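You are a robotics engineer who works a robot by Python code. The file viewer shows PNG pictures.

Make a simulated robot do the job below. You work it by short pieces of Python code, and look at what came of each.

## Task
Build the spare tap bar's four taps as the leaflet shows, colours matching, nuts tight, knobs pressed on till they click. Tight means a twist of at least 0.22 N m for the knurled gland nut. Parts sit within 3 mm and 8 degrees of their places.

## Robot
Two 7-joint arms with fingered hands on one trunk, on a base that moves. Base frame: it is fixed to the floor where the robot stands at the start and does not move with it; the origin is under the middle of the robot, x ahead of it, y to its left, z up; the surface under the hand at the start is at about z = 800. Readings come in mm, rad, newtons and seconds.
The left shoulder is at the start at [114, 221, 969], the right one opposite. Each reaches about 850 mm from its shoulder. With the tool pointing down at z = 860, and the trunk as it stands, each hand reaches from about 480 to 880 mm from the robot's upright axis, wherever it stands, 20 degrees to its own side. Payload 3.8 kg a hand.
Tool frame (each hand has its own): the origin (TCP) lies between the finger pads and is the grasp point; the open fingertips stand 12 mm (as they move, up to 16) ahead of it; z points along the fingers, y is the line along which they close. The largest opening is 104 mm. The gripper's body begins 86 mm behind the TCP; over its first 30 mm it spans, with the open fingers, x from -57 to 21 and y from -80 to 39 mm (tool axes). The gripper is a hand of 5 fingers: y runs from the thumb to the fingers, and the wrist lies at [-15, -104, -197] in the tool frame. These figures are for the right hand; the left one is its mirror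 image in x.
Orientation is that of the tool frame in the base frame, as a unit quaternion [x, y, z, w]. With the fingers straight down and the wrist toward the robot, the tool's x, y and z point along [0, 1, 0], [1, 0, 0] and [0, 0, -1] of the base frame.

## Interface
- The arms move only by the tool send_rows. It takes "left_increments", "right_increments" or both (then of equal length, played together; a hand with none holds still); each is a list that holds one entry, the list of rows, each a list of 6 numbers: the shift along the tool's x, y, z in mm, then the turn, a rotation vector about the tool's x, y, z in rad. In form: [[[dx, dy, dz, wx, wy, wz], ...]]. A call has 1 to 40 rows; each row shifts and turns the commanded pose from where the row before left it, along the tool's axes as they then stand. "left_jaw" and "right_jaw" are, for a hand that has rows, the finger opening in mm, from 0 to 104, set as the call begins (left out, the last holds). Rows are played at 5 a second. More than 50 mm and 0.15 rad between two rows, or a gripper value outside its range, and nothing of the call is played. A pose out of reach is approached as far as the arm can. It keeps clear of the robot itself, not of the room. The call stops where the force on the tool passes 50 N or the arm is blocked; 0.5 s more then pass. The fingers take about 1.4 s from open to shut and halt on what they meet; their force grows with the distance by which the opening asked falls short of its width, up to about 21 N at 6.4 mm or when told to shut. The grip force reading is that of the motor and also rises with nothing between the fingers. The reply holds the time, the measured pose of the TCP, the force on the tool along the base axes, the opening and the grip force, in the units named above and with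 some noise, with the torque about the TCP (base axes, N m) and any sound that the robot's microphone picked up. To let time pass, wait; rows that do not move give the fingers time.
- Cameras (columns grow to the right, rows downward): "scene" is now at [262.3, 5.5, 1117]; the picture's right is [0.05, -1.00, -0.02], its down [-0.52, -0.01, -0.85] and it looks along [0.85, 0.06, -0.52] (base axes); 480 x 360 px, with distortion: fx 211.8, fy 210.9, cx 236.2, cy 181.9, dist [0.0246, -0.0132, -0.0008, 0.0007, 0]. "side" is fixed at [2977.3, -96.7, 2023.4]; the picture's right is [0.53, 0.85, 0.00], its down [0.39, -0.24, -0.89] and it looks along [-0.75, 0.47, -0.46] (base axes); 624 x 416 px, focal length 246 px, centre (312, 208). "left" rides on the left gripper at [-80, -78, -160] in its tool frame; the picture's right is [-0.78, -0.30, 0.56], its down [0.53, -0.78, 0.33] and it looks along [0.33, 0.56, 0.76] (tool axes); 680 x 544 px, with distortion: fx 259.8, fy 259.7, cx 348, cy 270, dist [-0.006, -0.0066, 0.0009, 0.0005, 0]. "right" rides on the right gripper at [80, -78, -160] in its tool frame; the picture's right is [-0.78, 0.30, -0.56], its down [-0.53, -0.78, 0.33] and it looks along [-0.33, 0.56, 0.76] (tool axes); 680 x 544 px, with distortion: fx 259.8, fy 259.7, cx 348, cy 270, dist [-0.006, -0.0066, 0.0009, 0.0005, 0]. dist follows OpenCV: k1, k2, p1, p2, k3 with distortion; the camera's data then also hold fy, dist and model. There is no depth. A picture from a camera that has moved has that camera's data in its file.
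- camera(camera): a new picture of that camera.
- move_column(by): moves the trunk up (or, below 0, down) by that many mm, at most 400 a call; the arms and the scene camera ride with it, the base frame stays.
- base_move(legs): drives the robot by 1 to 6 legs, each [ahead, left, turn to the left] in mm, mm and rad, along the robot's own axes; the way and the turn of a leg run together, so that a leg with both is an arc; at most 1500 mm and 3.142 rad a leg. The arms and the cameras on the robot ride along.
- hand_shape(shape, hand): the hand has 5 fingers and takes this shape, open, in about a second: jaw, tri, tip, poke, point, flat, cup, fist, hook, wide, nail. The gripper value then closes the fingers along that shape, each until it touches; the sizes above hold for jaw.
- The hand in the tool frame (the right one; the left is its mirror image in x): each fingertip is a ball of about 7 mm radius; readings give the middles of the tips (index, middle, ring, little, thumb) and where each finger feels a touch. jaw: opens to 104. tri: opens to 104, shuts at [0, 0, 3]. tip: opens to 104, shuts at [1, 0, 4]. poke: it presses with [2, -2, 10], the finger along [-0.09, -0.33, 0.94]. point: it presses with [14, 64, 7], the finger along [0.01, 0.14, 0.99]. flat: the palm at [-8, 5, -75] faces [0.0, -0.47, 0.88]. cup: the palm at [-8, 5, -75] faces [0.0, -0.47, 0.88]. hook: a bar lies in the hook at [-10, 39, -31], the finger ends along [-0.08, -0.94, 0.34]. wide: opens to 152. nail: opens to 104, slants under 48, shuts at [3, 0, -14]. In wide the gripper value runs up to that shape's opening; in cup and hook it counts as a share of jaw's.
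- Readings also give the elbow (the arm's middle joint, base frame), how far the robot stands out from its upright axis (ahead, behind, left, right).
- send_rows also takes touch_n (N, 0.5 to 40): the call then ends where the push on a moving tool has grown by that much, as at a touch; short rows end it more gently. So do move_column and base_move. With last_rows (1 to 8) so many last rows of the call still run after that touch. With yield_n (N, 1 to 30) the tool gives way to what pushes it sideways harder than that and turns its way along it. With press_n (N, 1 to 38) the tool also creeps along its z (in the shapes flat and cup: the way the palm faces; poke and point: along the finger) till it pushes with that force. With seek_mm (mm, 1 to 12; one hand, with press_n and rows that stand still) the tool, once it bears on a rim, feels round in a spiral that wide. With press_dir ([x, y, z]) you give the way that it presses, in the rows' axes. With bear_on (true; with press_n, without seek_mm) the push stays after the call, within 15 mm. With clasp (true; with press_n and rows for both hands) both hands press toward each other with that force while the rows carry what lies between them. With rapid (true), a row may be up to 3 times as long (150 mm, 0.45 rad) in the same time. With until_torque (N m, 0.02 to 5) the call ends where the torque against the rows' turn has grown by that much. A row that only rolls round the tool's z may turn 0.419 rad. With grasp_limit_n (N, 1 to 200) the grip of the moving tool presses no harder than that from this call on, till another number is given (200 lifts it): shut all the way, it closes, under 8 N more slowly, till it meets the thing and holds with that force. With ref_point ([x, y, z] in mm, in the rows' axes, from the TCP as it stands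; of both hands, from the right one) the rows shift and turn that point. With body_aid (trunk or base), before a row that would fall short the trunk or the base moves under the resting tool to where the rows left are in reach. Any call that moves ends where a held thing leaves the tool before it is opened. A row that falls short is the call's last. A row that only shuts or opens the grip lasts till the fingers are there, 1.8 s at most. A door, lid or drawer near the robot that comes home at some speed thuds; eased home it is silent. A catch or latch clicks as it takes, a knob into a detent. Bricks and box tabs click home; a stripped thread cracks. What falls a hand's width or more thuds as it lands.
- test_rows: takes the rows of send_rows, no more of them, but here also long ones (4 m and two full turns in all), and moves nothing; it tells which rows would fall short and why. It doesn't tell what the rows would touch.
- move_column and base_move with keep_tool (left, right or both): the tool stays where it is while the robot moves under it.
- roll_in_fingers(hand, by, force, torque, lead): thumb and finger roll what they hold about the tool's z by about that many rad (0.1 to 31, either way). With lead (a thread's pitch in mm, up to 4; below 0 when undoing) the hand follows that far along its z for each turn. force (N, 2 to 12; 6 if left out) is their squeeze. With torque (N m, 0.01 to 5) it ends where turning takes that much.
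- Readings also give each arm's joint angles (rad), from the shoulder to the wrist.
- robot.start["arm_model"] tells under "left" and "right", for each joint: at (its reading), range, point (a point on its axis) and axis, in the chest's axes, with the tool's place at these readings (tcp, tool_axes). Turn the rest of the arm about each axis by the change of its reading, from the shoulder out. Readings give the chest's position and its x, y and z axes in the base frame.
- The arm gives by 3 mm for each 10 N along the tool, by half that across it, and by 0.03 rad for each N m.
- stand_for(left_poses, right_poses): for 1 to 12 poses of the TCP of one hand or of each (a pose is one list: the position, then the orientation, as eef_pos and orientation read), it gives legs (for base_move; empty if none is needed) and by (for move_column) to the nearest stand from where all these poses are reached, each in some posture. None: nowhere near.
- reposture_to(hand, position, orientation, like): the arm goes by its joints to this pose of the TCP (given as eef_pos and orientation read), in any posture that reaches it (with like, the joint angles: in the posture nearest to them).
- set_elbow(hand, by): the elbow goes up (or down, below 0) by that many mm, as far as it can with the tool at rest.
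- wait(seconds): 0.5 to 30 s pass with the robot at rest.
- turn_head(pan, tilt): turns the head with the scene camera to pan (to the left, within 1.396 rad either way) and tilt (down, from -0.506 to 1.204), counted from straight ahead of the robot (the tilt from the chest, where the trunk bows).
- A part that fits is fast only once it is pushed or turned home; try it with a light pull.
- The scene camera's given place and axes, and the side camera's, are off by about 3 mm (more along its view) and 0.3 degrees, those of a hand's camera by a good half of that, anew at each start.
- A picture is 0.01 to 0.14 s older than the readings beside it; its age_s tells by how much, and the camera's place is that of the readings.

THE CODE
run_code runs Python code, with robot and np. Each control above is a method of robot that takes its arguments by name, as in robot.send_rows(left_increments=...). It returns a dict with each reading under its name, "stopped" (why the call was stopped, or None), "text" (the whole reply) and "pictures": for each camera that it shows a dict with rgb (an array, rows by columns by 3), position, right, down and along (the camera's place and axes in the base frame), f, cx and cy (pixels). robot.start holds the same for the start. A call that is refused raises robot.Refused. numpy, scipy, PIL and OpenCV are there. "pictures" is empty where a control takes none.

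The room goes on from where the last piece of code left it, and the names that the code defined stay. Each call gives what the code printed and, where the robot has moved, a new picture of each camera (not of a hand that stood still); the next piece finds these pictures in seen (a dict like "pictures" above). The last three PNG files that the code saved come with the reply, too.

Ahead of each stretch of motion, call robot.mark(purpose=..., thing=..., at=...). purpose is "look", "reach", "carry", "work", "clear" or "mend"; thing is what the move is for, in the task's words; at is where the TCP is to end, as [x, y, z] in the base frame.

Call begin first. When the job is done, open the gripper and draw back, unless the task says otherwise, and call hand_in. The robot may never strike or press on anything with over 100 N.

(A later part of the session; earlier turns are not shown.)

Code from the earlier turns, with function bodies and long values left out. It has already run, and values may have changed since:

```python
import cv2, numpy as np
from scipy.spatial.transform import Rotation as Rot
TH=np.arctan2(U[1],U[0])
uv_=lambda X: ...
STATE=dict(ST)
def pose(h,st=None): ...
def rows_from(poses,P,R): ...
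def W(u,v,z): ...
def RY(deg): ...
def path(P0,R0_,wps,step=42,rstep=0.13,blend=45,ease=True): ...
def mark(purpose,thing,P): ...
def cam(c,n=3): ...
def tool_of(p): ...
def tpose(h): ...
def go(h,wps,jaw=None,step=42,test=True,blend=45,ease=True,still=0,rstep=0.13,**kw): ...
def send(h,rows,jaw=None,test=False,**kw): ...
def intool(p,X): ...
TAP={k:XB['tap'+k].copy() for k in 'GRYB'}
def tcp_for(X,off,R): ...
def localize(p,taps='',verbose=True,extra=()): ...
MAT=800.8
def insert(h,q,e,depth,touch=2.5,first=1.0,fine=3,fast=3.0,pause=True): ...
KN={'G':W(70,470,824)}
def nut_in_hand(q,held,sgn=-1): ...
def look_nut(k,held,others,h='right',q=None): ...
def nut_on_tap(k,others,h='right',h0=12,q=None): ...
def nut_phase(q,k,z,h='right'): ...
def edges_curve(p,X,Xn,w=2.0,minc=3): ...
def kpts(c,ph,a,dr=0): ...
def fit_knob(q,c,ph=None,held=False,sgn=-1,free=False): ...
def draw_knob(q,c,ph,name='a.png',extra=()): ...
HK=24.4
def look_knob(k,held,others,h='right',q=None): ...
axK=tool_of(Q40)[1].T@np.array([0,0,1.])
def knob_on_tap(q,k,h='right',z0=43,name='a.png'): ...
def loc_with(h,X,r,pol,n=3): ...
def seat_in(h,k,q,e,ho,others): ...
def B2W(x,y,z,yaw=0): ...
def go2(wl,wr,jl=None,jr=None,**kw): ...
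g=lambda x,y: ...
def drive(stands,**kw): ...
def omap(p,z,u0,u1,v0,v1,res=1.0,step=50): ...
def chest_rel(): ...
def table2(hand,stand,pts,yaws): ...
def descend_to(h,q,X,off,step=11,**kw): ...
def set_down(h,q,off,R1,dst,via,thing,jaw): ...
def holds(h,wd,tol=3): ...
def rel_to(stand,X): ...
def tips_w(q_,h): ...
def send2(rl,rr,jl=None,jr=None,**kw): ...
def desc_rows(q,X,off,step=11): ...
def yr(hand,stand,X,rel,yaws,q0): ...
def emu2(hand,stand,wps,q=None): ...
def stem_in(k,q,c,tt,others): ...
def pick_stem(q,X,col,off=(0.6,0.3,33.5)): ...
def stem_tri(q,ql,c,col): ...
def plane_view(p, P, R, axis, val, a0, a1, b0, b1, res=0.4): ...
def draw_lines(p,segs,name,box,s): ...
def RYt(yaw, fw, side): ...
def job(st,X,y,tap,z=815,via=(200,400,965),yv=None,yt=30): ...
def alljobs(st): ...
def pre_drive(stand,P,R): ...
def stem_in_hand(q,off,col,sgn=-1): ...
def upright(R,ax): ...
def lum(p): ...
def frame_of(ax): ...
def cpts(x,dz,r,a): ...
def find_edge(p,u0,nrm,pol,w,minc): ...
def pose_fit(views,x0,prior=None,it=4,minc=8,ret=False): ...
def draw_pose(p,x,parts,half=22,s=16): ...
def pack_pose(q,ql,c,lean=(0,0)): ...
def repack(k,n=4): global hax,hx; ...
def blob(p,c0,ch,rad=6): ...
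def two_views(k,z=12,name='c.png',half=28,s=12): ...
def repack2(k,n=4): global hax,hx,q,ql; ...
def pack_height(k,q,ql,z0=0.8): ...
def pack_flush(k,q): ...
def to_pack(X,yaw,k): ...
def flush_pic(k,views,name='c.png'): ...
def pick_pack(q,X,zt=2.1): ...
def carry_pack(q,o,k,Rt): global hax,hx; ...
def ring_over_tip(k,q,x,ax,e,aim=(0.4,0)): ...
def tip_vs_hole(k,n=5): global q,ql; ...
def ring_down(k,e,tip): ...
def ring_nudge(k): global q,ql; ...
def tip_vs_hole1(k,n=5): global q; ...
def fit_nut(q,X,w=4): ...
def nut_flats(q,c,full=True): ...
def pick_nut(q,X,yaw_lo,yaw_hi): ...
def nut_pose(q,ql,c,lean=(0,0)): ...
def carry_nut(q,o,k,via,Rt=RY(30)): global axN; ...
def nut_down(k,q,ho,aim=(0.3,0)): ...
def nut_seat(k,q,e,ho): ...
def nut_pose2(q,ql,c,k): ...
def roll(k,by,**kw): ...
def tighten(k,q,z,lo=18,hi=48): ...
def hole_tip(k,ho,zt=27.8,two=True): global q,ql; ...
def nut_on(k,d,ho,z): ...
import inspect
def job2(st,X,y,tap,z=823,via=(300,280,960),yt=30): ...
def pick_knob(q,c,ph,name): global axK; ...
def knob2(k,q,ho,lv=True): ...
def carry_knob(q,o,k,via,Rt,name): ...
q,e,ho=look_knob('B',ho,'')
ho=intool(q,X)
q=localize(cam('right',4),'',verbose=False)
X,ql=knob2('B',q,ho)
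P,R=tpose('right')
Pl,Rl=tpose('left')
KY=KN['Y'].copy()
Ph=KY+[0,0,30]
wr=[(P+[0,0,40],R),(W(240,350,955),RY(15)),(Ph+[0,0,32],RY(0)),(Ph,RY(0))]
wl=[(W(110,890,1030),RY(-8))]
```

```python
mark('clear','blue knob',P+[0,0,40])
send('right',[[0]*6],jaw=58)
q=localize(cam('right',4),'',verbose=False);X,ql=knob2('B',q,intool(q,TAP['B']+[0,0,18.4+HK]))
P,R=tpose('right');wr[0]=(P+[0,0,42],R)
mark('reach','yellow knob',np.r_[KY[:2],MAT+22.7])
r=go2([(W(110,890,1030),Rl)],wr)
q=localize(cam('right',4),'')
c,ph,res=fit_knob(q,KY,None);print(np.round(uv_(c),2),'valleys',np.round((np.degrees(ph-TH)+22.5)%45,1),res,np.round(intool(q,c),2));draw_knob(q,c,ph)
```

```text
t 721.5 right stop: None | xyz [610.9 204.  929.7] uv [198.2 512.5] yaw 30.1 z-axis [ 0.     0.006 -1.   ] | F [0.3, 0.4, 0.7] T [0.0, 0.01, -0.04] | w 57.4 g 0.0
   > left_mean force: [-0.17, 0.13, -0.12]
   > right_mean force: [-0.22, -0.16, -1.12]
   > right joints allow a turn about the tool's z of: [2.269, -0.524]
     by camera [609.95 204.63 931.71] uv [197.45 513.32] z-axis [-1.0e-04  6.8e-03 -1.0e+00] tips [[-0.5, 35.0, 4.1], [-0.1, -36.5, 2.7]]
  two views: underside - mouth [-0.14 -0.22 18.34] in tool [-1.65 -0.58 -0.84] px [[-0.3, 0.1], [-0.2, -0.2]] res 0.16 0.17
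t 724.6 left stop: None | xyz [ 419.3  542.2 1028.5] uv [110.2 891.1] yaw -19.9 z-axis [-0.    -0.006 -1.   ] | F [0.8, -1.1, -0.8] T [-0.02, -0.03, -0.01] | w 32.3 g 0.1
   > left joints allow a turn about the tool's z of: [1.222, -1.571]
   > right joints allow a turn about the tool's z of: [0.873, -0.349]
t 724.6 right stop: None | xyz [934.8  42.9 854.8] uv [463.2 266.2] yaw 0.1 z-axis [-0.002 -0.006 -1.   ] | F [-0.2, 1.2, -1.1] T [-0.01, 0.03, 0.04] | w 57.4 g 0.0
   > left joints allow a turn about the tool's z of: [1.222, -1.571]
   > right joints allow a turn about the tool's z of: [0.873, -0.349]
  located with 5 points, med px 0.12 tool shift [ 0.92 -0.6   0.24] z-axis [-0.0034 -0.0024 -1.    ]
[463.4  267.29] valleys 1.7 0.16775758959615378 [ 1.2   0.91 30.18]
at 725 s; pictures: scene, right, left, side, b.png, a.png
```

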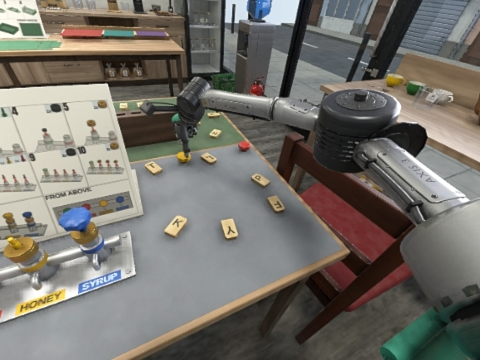

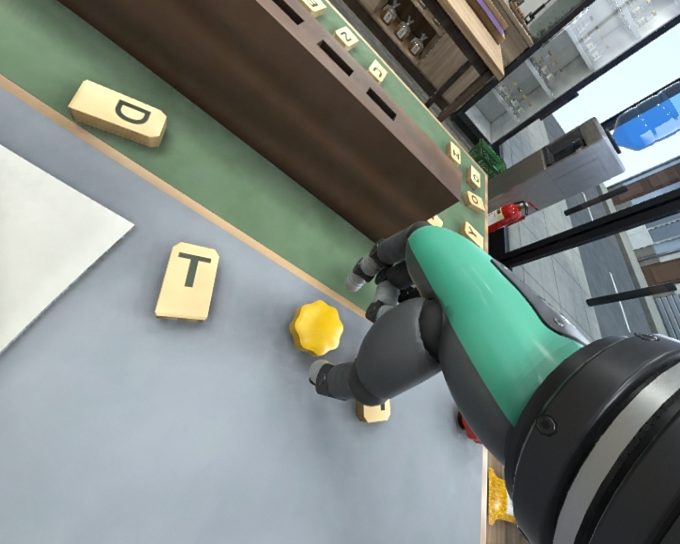

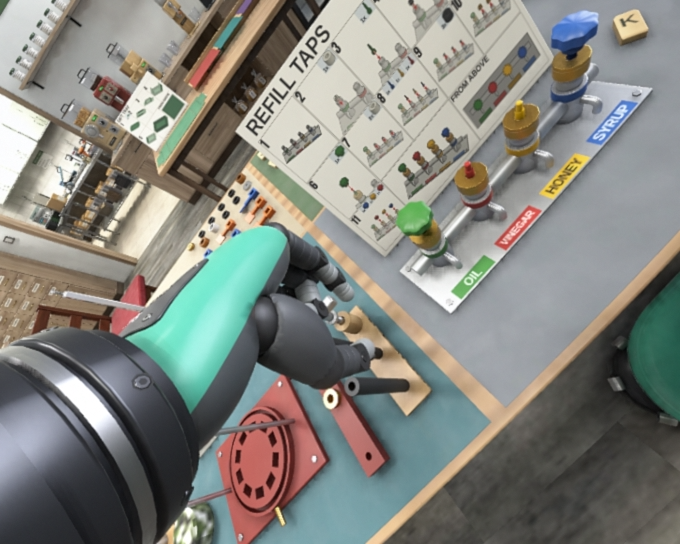

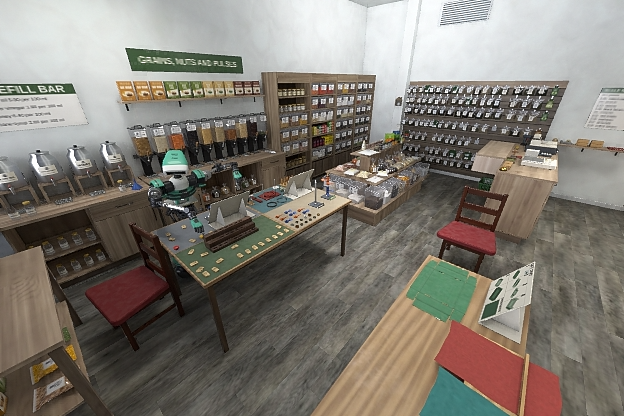

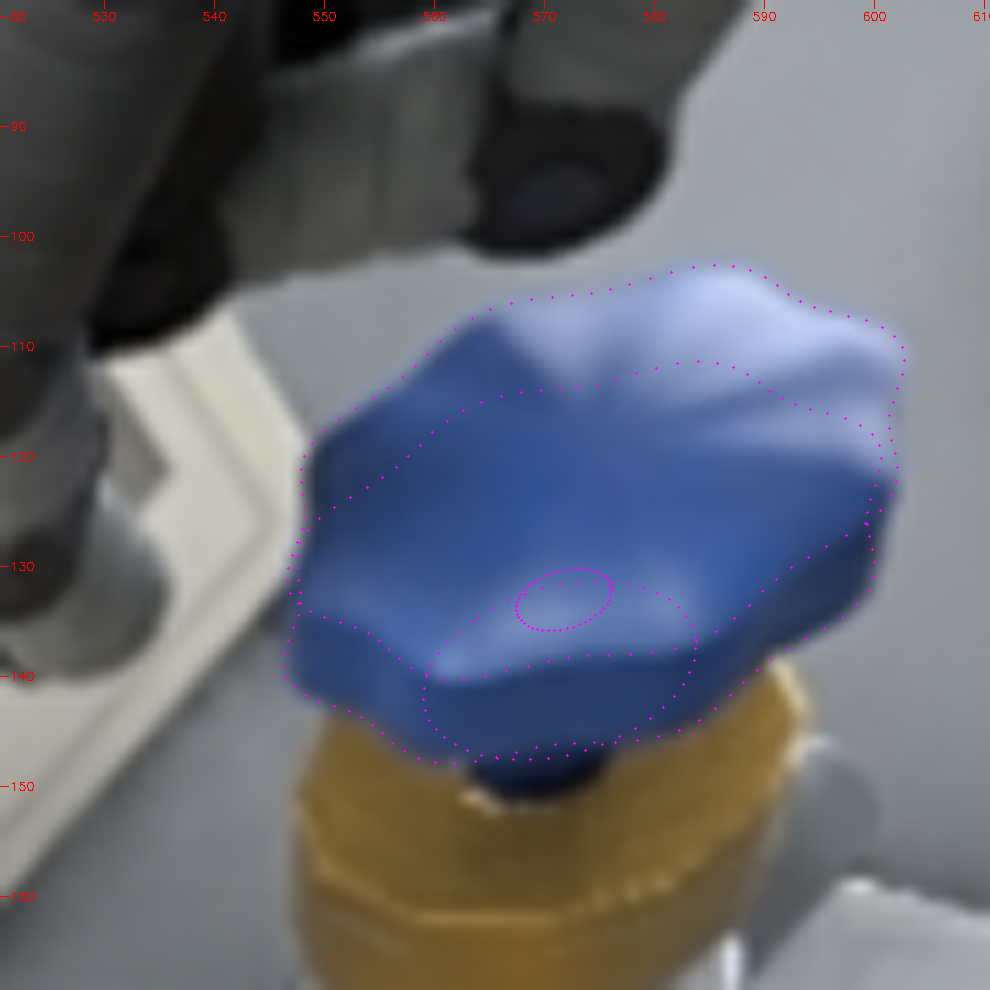

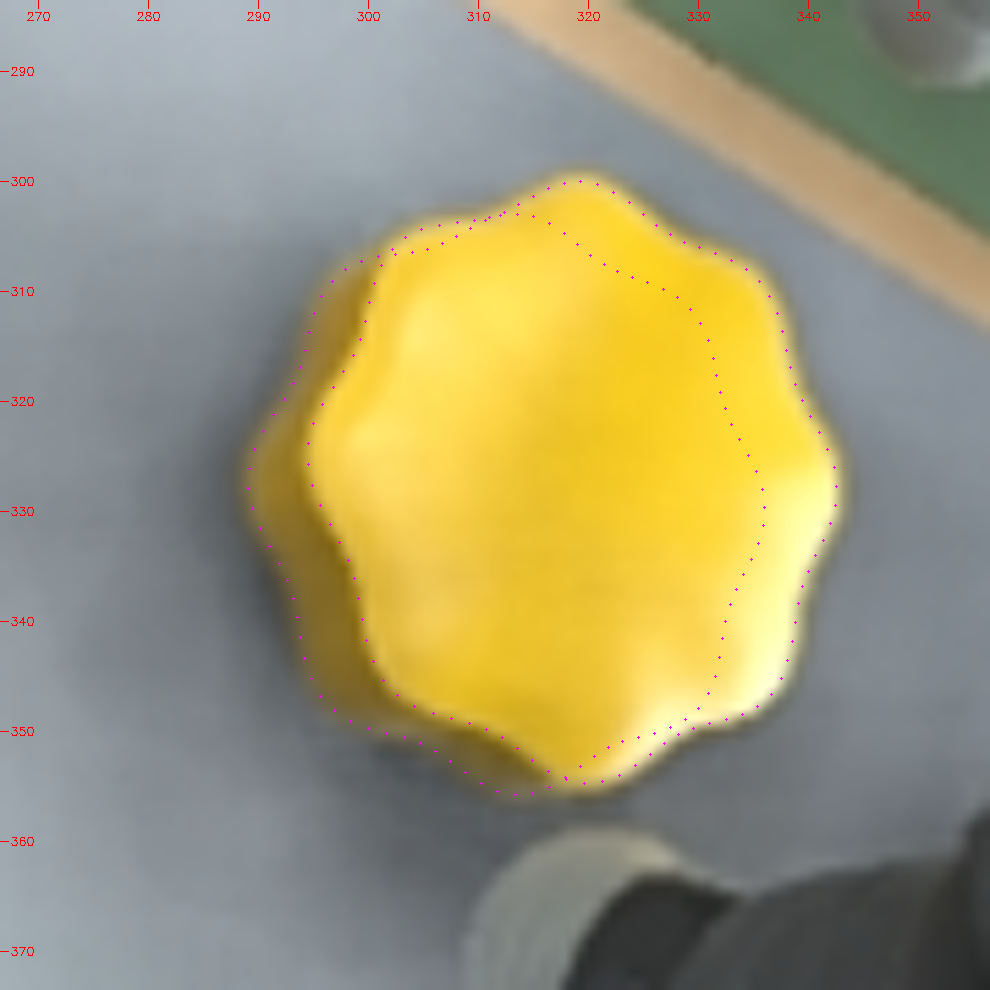

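```python
q,c,ph,o=pick_knob(q,c,ph,'yellow knob')
```

```text
t 725.7 right stop: None | xyz [935.7  42.9 822.4] uv [464.  265.9] yaw 1.3 z-axis [ 0.007  0.002 -1.   ] | F [-0.3, 0.5, -0.3] T [-0.01, 0.01, 0.02] | w 57.4 g 0.0
   > right joints allow a turn about the tool's z of: [0.873, -0.175]
     by camera [934.39  43.45 822.75] uv [462.94 266.85] z-axis [ 0.0085  0.002  -1.    ] tips [[-0.5, 35.0, 4.1], [-0.1, -36.5, 2.7]]
  before grip [ 0.11 -0.09 -2.73] 0.14195363689973262
t 727.4 right stop: None | xyz [935.7  42.9 822.8] uv [464.  265.9] yaw 1.3 z-axis [ 0.01   0.003 -1.   ] | F [0.2, -0.4, 0.3] T [-0.01, 0.0, 0.01] | w 37.1 g 14.0
   > left_mean force: [0.08, 0.03, -0.18]
   > right_mean force: [0.19, 0.08, 0.12]
   > right_touch: [[1.3, 20.0, 4.3], -, -, -, [0.4, -21.9, 3.7]]
   > right joints allow a turn about the tool's z of: [0.873, -0.175]
     by camera [934.37  43.32 823.18] uv [462.88 266.73] z-axis [ 0.0091  0.0026 -1.    ] tips [[1.0, 24.3, 4.7], [-0.1, -26.9, 2.4]]
  gripped [ 0.25 -0.36 -2.26] 0.13947543753228203 valleys 3.6
at 727 s; pictures: scene, right, side, a.png
```

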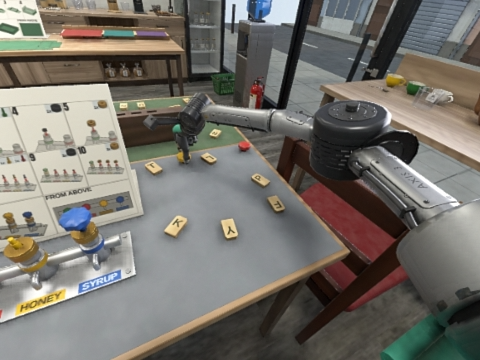

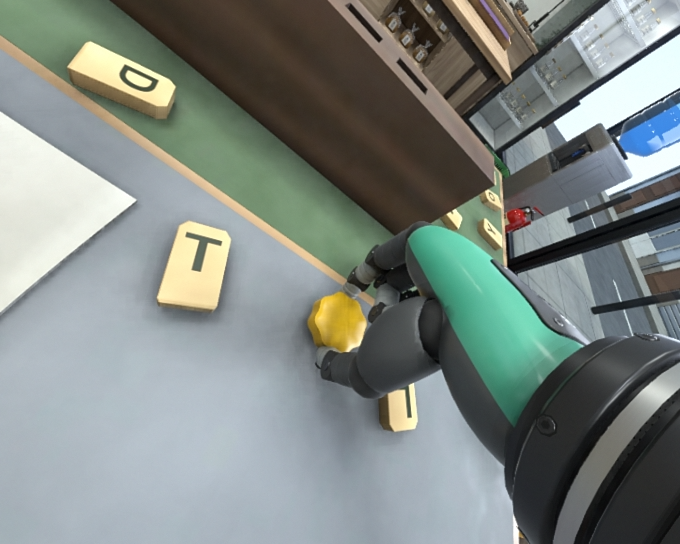

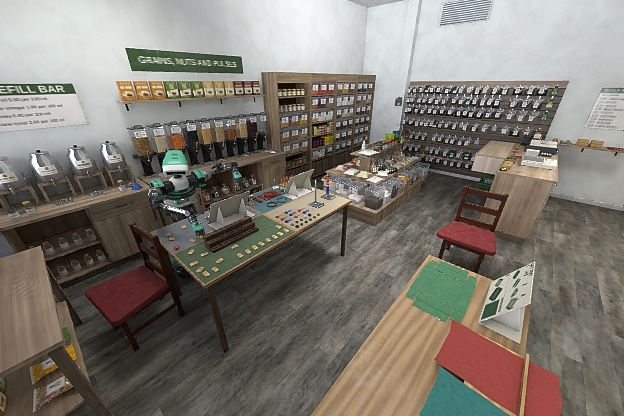

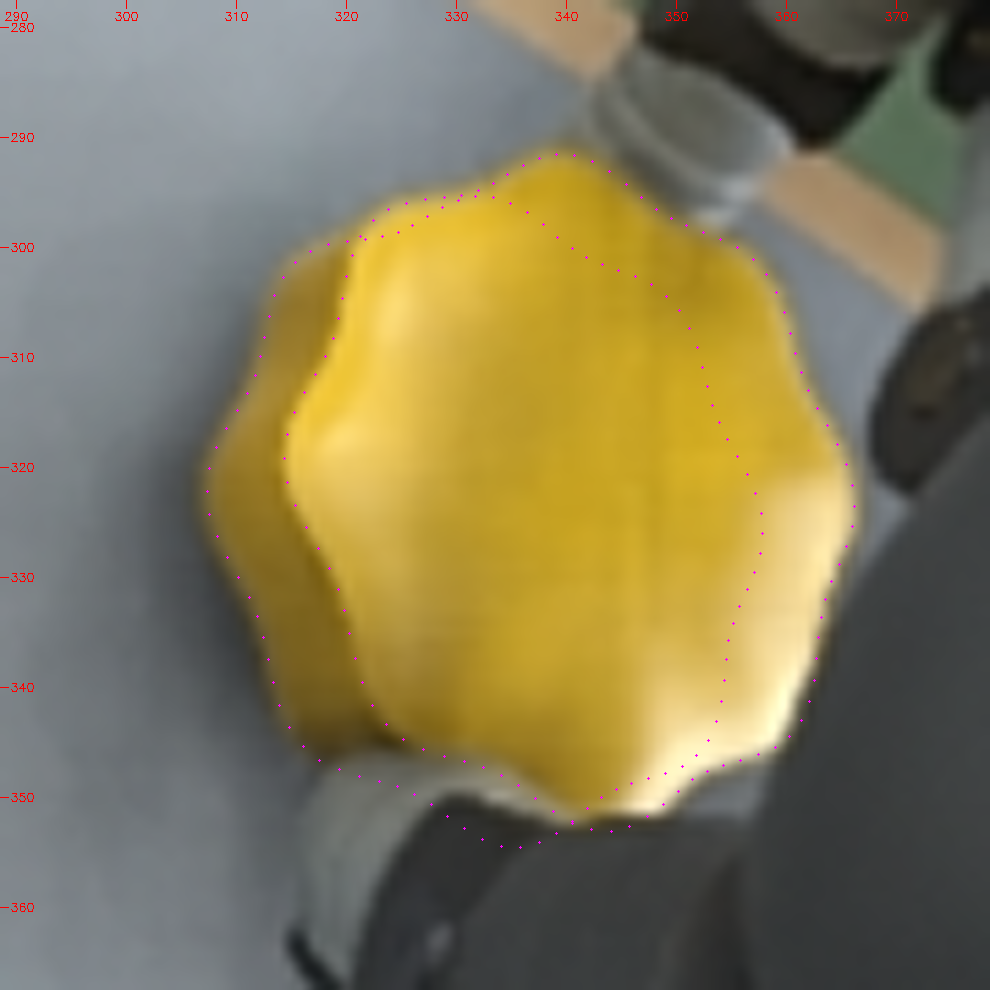

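```python
def upright(y):
    R=RY(y);return Rot.from_rotvec(np.cross(R@axK,[0,0,1.])).as_matrix()@R
Rt=upright(30)
q,e,ho=carry_knob(q,o,'Y',[(W(300,295,940),RY(10)),(W(205,420,978),RY(22)),(W(199,560,978),Rt)],Rt,'yellow knob')
X,ql=knob2('Y',q,ho)
```

```text
t 731.1 right stop: None | xyz [588.5 291.7 944. ] uv [201.5 602.9] yaw 29.6 z-axis [ 0.002  0.006 -1.   ] | F [-0.5, 0.4, -1.4] T [0.01, 0.02, 0.04] | w 35.2 g 14.0
   > right_touch: [[-0.6, 20.4, 4.3], -, -, -, [-1.3, -22.1, 2.7]]
   > right joints allow a turn about the tool's z of: [1.222, -0.698]
     by camera [588.47 291.63 943.55] uv [201.48 602.85] z-axis [ 0.0012  0.0055 -1.    ] tips [[0.3, 23.9, 4.1], [-0.8, -26.3, 2.6]]
  in tool [-0.59  0.22 -2.26] res 0.10 | underside - mouth [ 1.92  2.28 33.31] axis [0.0064 0.0015 1.    ]
  two views: underside - mouth [ 2.07  2.3  32.83] in tool [-0.6   0.2  -1.78] px [[-0.3, 0.2], [-0.2, -0.1]] res 0.10 0.28
at 731 s; pictures: scene, right, side, a.png, b.png
```

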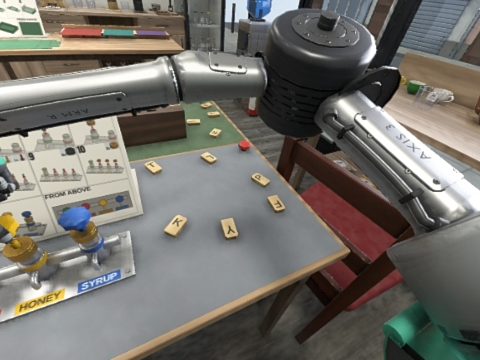

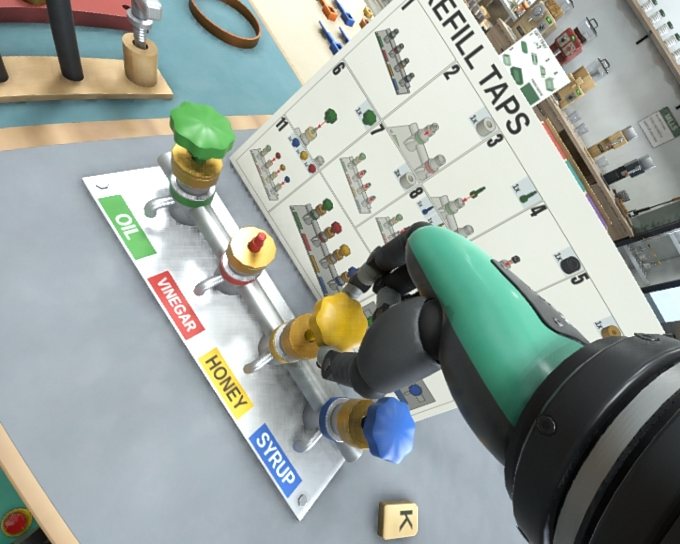

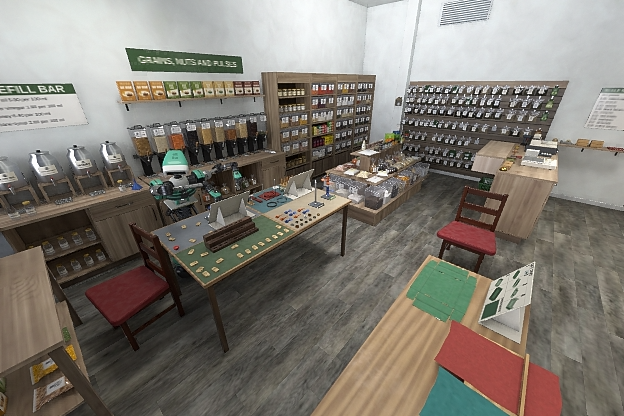

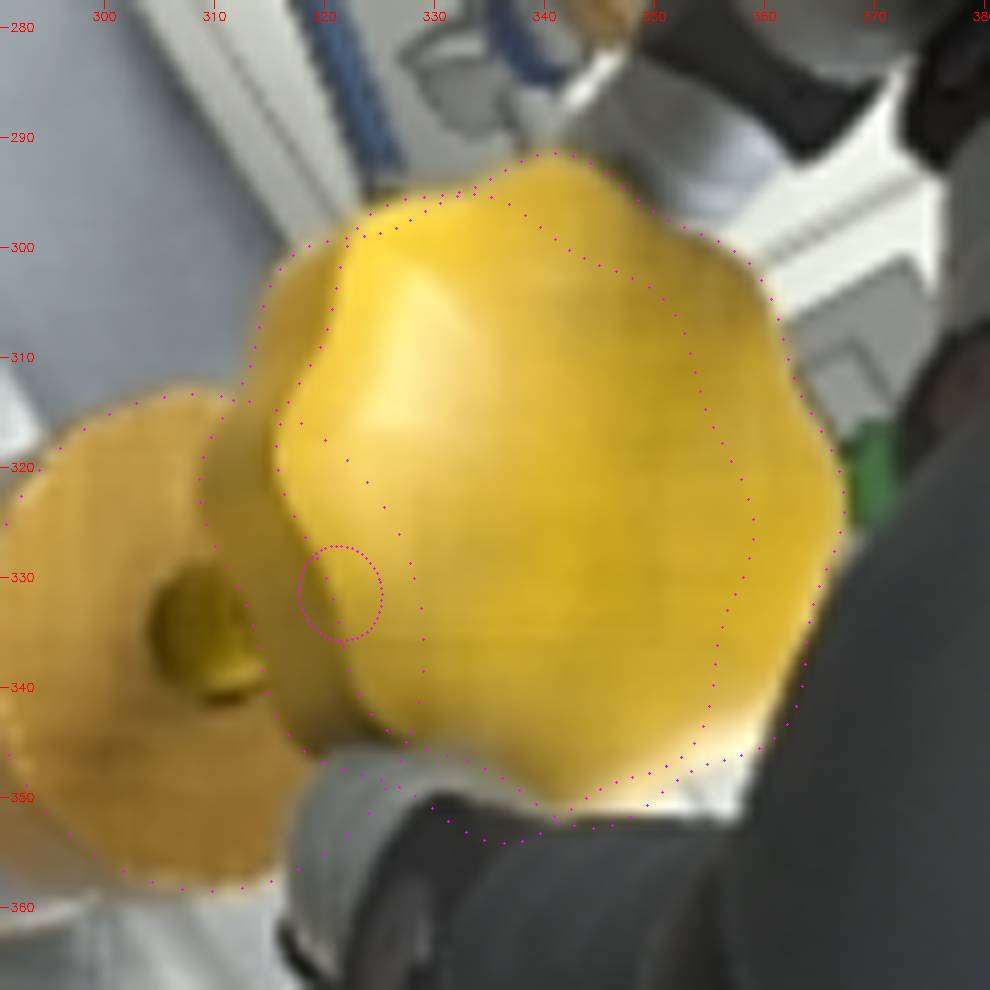

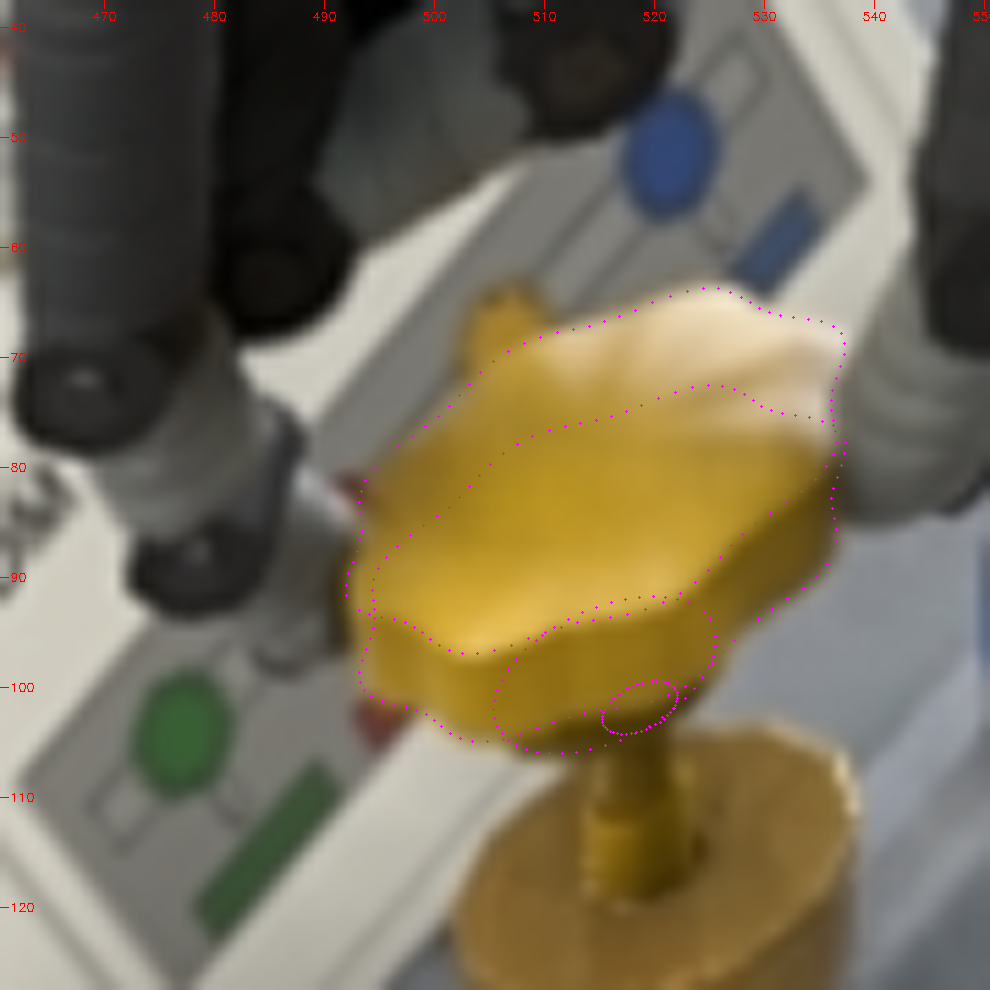

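```python
def press_knob(k,q,X,name):
    ho=intool(q,X);P,R=tool_of(q);e=X-R@axK*HK-TAP[k]
    mark('work',name,tcp_for(TAP[k]+[0,0,18.5+HK],ho,R))
    if np.linalg.norm(e[:2])>1.3:
        d=np.r_[-0.85*e[:2],-max(0,e[2]-30.0)]
        send('right',[list(R.T@d/2)+[0,0,0]]*2)
        q=localize(cam('right',4),'',verbose=False);X,ql=knob2(k,q,ho);P,R=tool_of(q);e=X-R@axK*HK-TAP[k];ho=intool(q,X)
        if np.linalg.norm(e[:2])>1.5: print('still off');return q,X,None
    e[:2]*=0.7
    r=insert('right',q,e-[0,0,27.5],16,first=1.5,fine=2,fast=1.5,touch=9)
    q,e,ho=look_knob(k,ho,'');X,ql=knob2(k,q,ho);return q,X,r
q,X,r=press_knob('Y',q,X,'yellow knob')
```

```text
t 731.7 right stop: None | xyz [587.5 291.6 940.3] uv [200.5 603.1] yaw 29.6 z-axis [ 0.003  0.007 -1.   ] | F [-0.3, 0.8, -0.1] T [0.03, 0.0, 0.03] | w 35.3 g 13.8
   > right_touch: [[0.0, 20.4, 3.2], -, -, -, [-2.5, -21.0, 2.5]]
   > right joints allow a turn about the tool's z of: [1.222, -0.698]
     by camera [585.86 289.96 941.49] uv [198.51 601.98] z-axis [ 0.0024  0.0087 -1.    ] tips [[0.3, 23.9, 4.1], [-1.2, -25.7, 2.9]]
  two views: underside - mouth [ 0.64  0.51 30.1 ] in tool [-0.98  0.26 -1.92] px [[-0.3, 0.2], [-0.2, -0.1]] res 0.15 0.31
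t 735.5 right stop: stopped in row 15 (right hand): the force on the tool changed by as much as was asked; the commanded pose now lies on the row's line, as far along as the tool got | xyz [587.1 290.3 928.7] uv [199.8 602. ] yaw 29.6 z-axis [ 0.001  0.008 -1.   ] | F [-0.3, -0.3, 2.1] T [-0.01, 0.0, 0.01] | w 34.4 g 14.2
   > right_touch: [[-1.1, 19.6, 3.4], -, -, -, [0.6, -21.1, 3.0]]
   > right joints allow a turn about the tool's z of: [1.222, -0.698]
   > heard: snap
   > stopped in row 15 (right hand): the force on the tool changed by as much as was asked; the commanded pose now lies on the row's line, as far along as the tool got
     by camera [587.33 289.92 930.02] uv [199.91 601.54] z-axis [ 9.e-04  8.e-03 -1.e+00] tips [[0.3, 23.9, 4.1], [-0.3, -26.5, 3.8]]
  in tool [-0.58  0.39 -1.92] res 0.21 | underside - mouth [ 0.39  0.78 18.  ] axis [ 5.2e-03 -2.0e-04  1.0e+00]
  two views: underside - mouth [ 0.24  0.69 18.15] in tool [-0.44  0.14 -2.07] px [[-0.2, 0.1], [-0.1, -0.1]] res 0.19 0.21
at 735 s; pictures: scene, right, side, a.png, b.png
```

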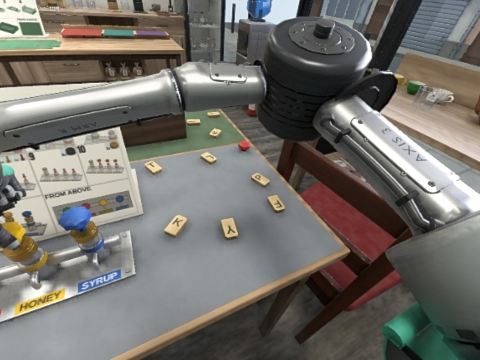

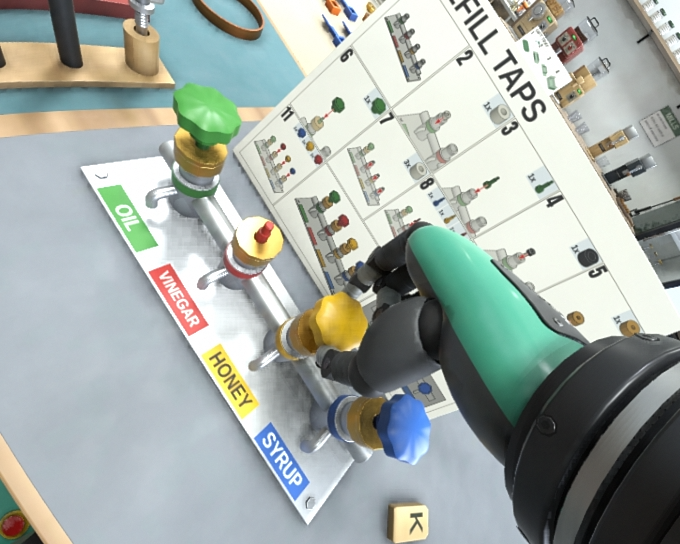

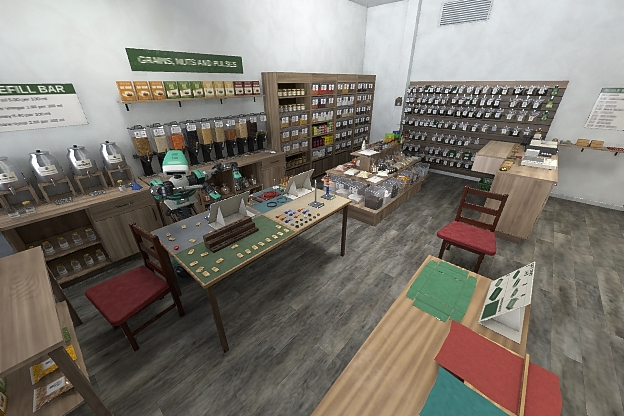

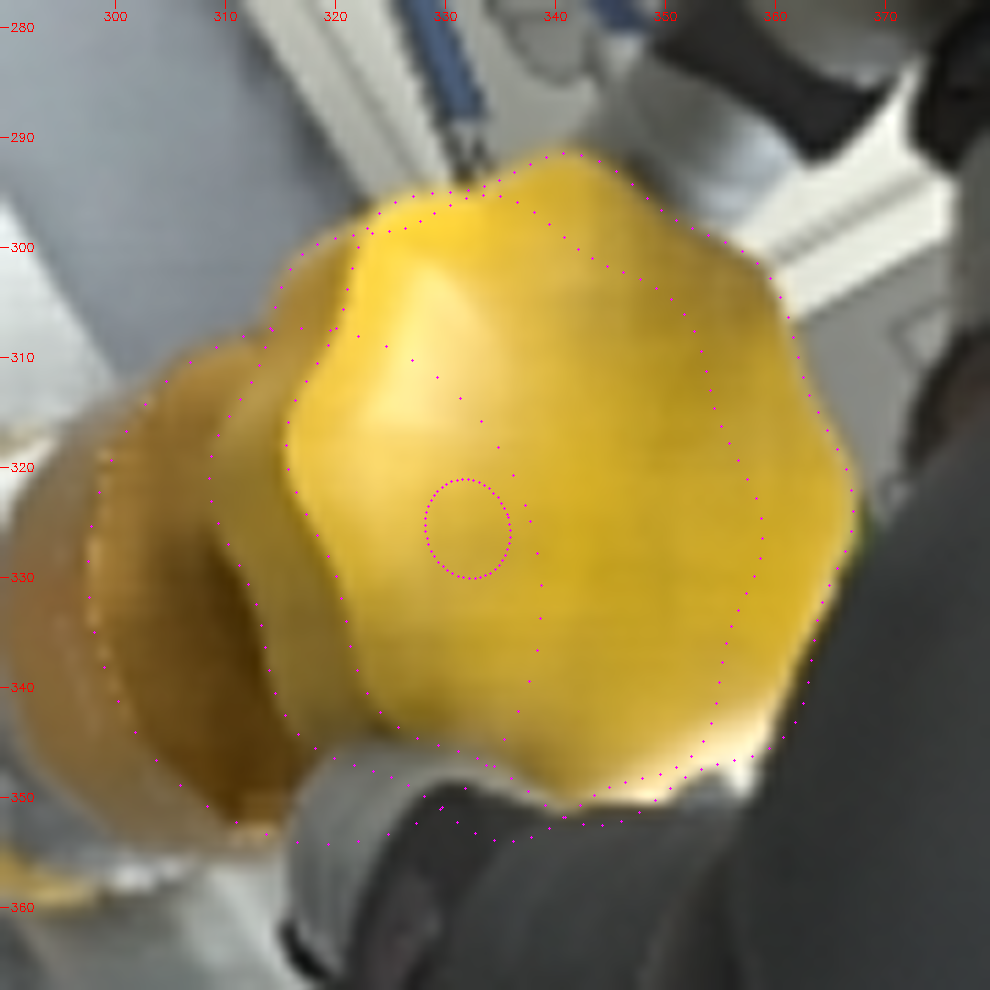

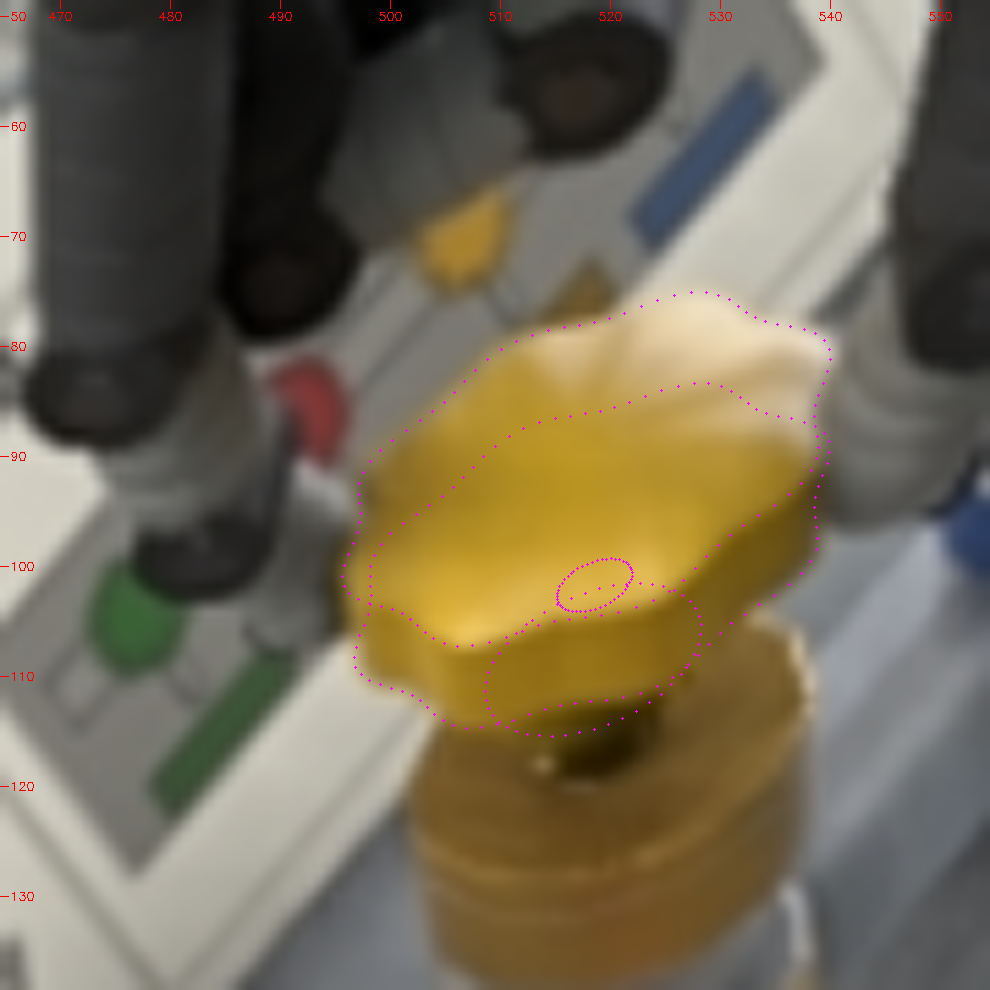

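```python
ho=intool(q,X)
mark('work','yellow knob',pose('right')[0]+[0,0,2])
r=send('right',[[0,0,-0.5,0,0,0]]*6+[[0]*6]*3,touch_n=5)
q=localize(cam('right',4),'',verbose=False)
X,ql=knob2('Y',q,ho)
KRd=KN['R'].copy();P,R=tpose('right')
for yw in (-5.4,-50.4):
    Ph=KRd+[0,0,30]
    w=[(P+[0,0,46],R),(W(205,430,972),RY(22)),(W(360,200,930),RY((yw+10)/2)),(Ph+[0,0,28],RY(yw)),(Ph,RY(yw)),(Ph-[0,0,32],RY(yw))]
    rows=rows_from(path(P,R,w),P,R);print(yw,len(rows),robot.test_rows(right_increments=[rows])['text'][:150])
```

```text
t 737.4 right stop: None | xyz [586.8 289.8 928.7] uv [199.4 601.6] yaw 29.5 z-axis [ 0.     0.006 -1.   ] | F [-1.2, 1.3, -3.4] T [0.03, 0.0, -0.04] | w 34.0 g 14.2
   > left_mean force: [-0.32, 0.4, -0.17]
   > right_mean force: [-0.45, 1.59, -3.32]
   > right_touch: [[0.1, 19.6, 4.0], -, -, -, [-1.1, -21.0, 2.9]]
   > right joints allow a turn about the tool's z of: [1.222, -0.698]
     by camera [586.23 288.42 929.16] uv [198.43 600.4 ] z-axis [ 3.0e-04  5.7e-03 -1.0e+00] tips [[0.3, 23.9, 4.1], [-0.1, -25.4, 2.8]]
  two views: underside - mouth [ 0.26  0.72 18.23] in tool [-0.42  0.4  -1.53] px [[-0.2, 0.2], [-0.2, -0.1]] res 0.17 0.24
-5.4 19 every row is in reach
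right fingertips at the last pose, as now bent (base frame): [[1021.0, -160.0, 822.0], [997.0, -173.0, 884.0], [997.0, -190.0, 8
-50.4 19 every row is in reach
right fingertips at the last pose, as now bent (base frame): [[1017.0, -178.0, 822.0], [990.0, -171.0, 884.0], [979.0, -182.0, 8
at 737 s; pictures: scene, side, b.png
```

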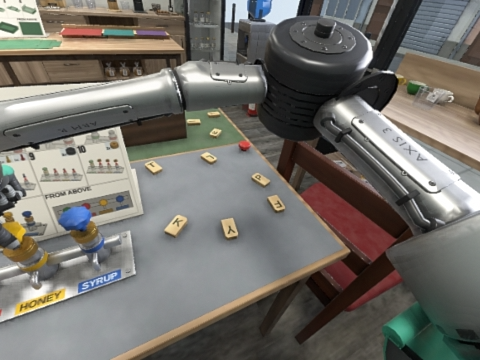

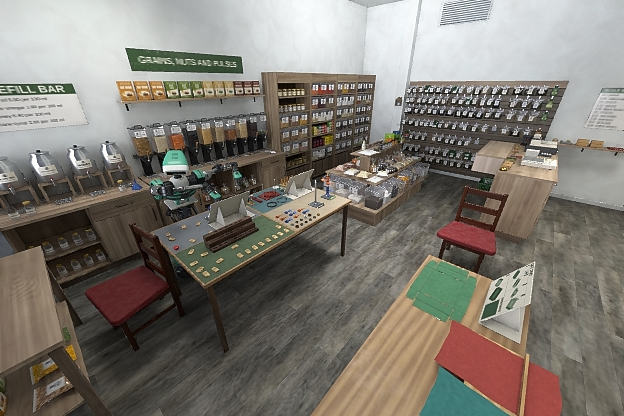

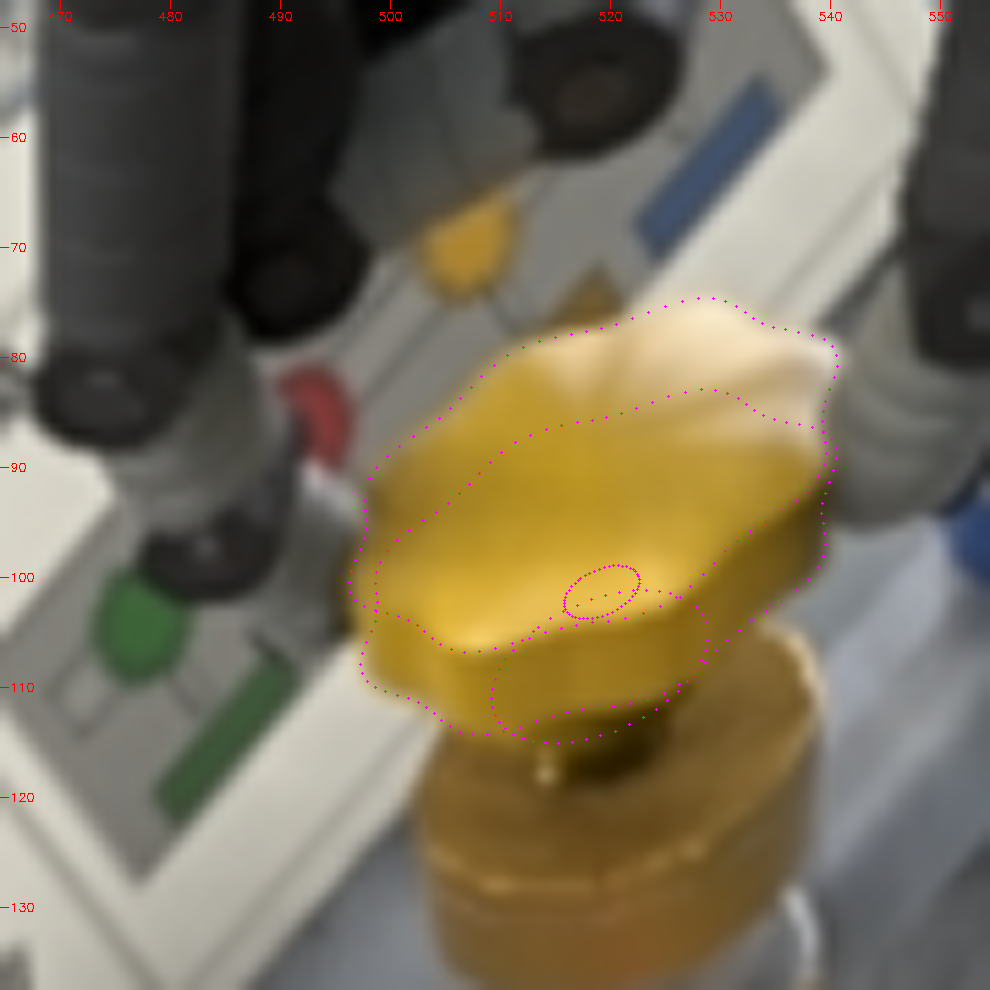

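```python
mark('clear','yellow knob',P+[0,0,46])
send('right',[[0]*6],jaw=58)
q=localize(cam('right',4),'',verbose=False);X,ql=knob2('Y',q,intool(q,TAP['Y']+[0,0,18.3+HK]))
P,R=tpose('right');yw=-5.4
mark('reach','red knob',np.r_[KRd[:2],MAT+22.7])
r=go('right',[(P+[0,0,46],R),(W(205,430,972),RY(22)),(W(380,180,925),RY(2)),(Ph+[0,0,28],RY(yw)),(Ph,RY(yw))])
print(STATE['right_elbow'],uv_(STATE['right_elbow']))
p=cam('right',4)
try: q=localize(p,'')
except Exception as ex: print('no landmarks');q=p
c,ph,res=fit_knob(q,KRd,None);print(np.round(uv_(c),2),'valleys',np.round((np.degrees(ph-TH)+22.5)%45,1),res,np.round(intool(q,c),2));draw_knob(q,c,ph)
```

```text
t 739.1 right stop: None | xyz [586.6 289.9 930. ] uv [199.2 601.7] yaw 29.5 z-axis [-0.001  0.007 -1.   ] | F [-0.2, -0.7, -0.5] T [0.0, -0.03, 0.0] | w 60.0 g 0.0
   > left_mean force: [0.2, 0.17, -0.01]
   > right_mean force: [-0.08, 0.23, -0.78]
   > right joints allow a turn about the tool's z of: [1.222, -0.698]
     by camera [586.89 290.12 930.6 ] uv [199.54 601.84] z-axis [ 7.0e-04  7.1e-03 -1.0e+00] tips [[0.4, 36.2, 3.9], [-0.6, -38.4, 2.6]]
  two views: underside - mouth [ 0.22  0.65 18.16] in tool [-0.21  0.26 -0.72] px [[-0.2, 0.2], [-0.2, -0.1]] res 0.15 0.18
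t 743.3 right stop: None | xyz [ 994.2 -168.1  857.4] uv [460.4  47. ] yaw -5.2 z-axis [ 0.001  0.002 -1.   ] | F [-0.3, 0.5, -0.4] T [-0.02, 0.0, -0.01] | w 60.0 g 0.1
   > right joints allow a turn about the tool's z of: [1.047, 0.0]
     by camera [ 994.3  -169.19  857.7 ] uv [460.16  45.94] z-axis [ 0.0019 -0.     -1.    ] tips [[0.4, 36.2, 3.9], [-0.6, -38.4, 2.6]]
[582.2, -305.3, 1088.0] [26.38548605 32.14243497]
  located with 7 points, med px 0.05 tool shift [-0.28  1.88 -0.42] z-axis [ 0.0013  0.0023 -1.    ]
[461.52  47.08] valleys 39.5 0.08441384957219522 [-0.7   1.11 32.08]
at 743 s; pictures: scene, right, side, b.png, a.png
```

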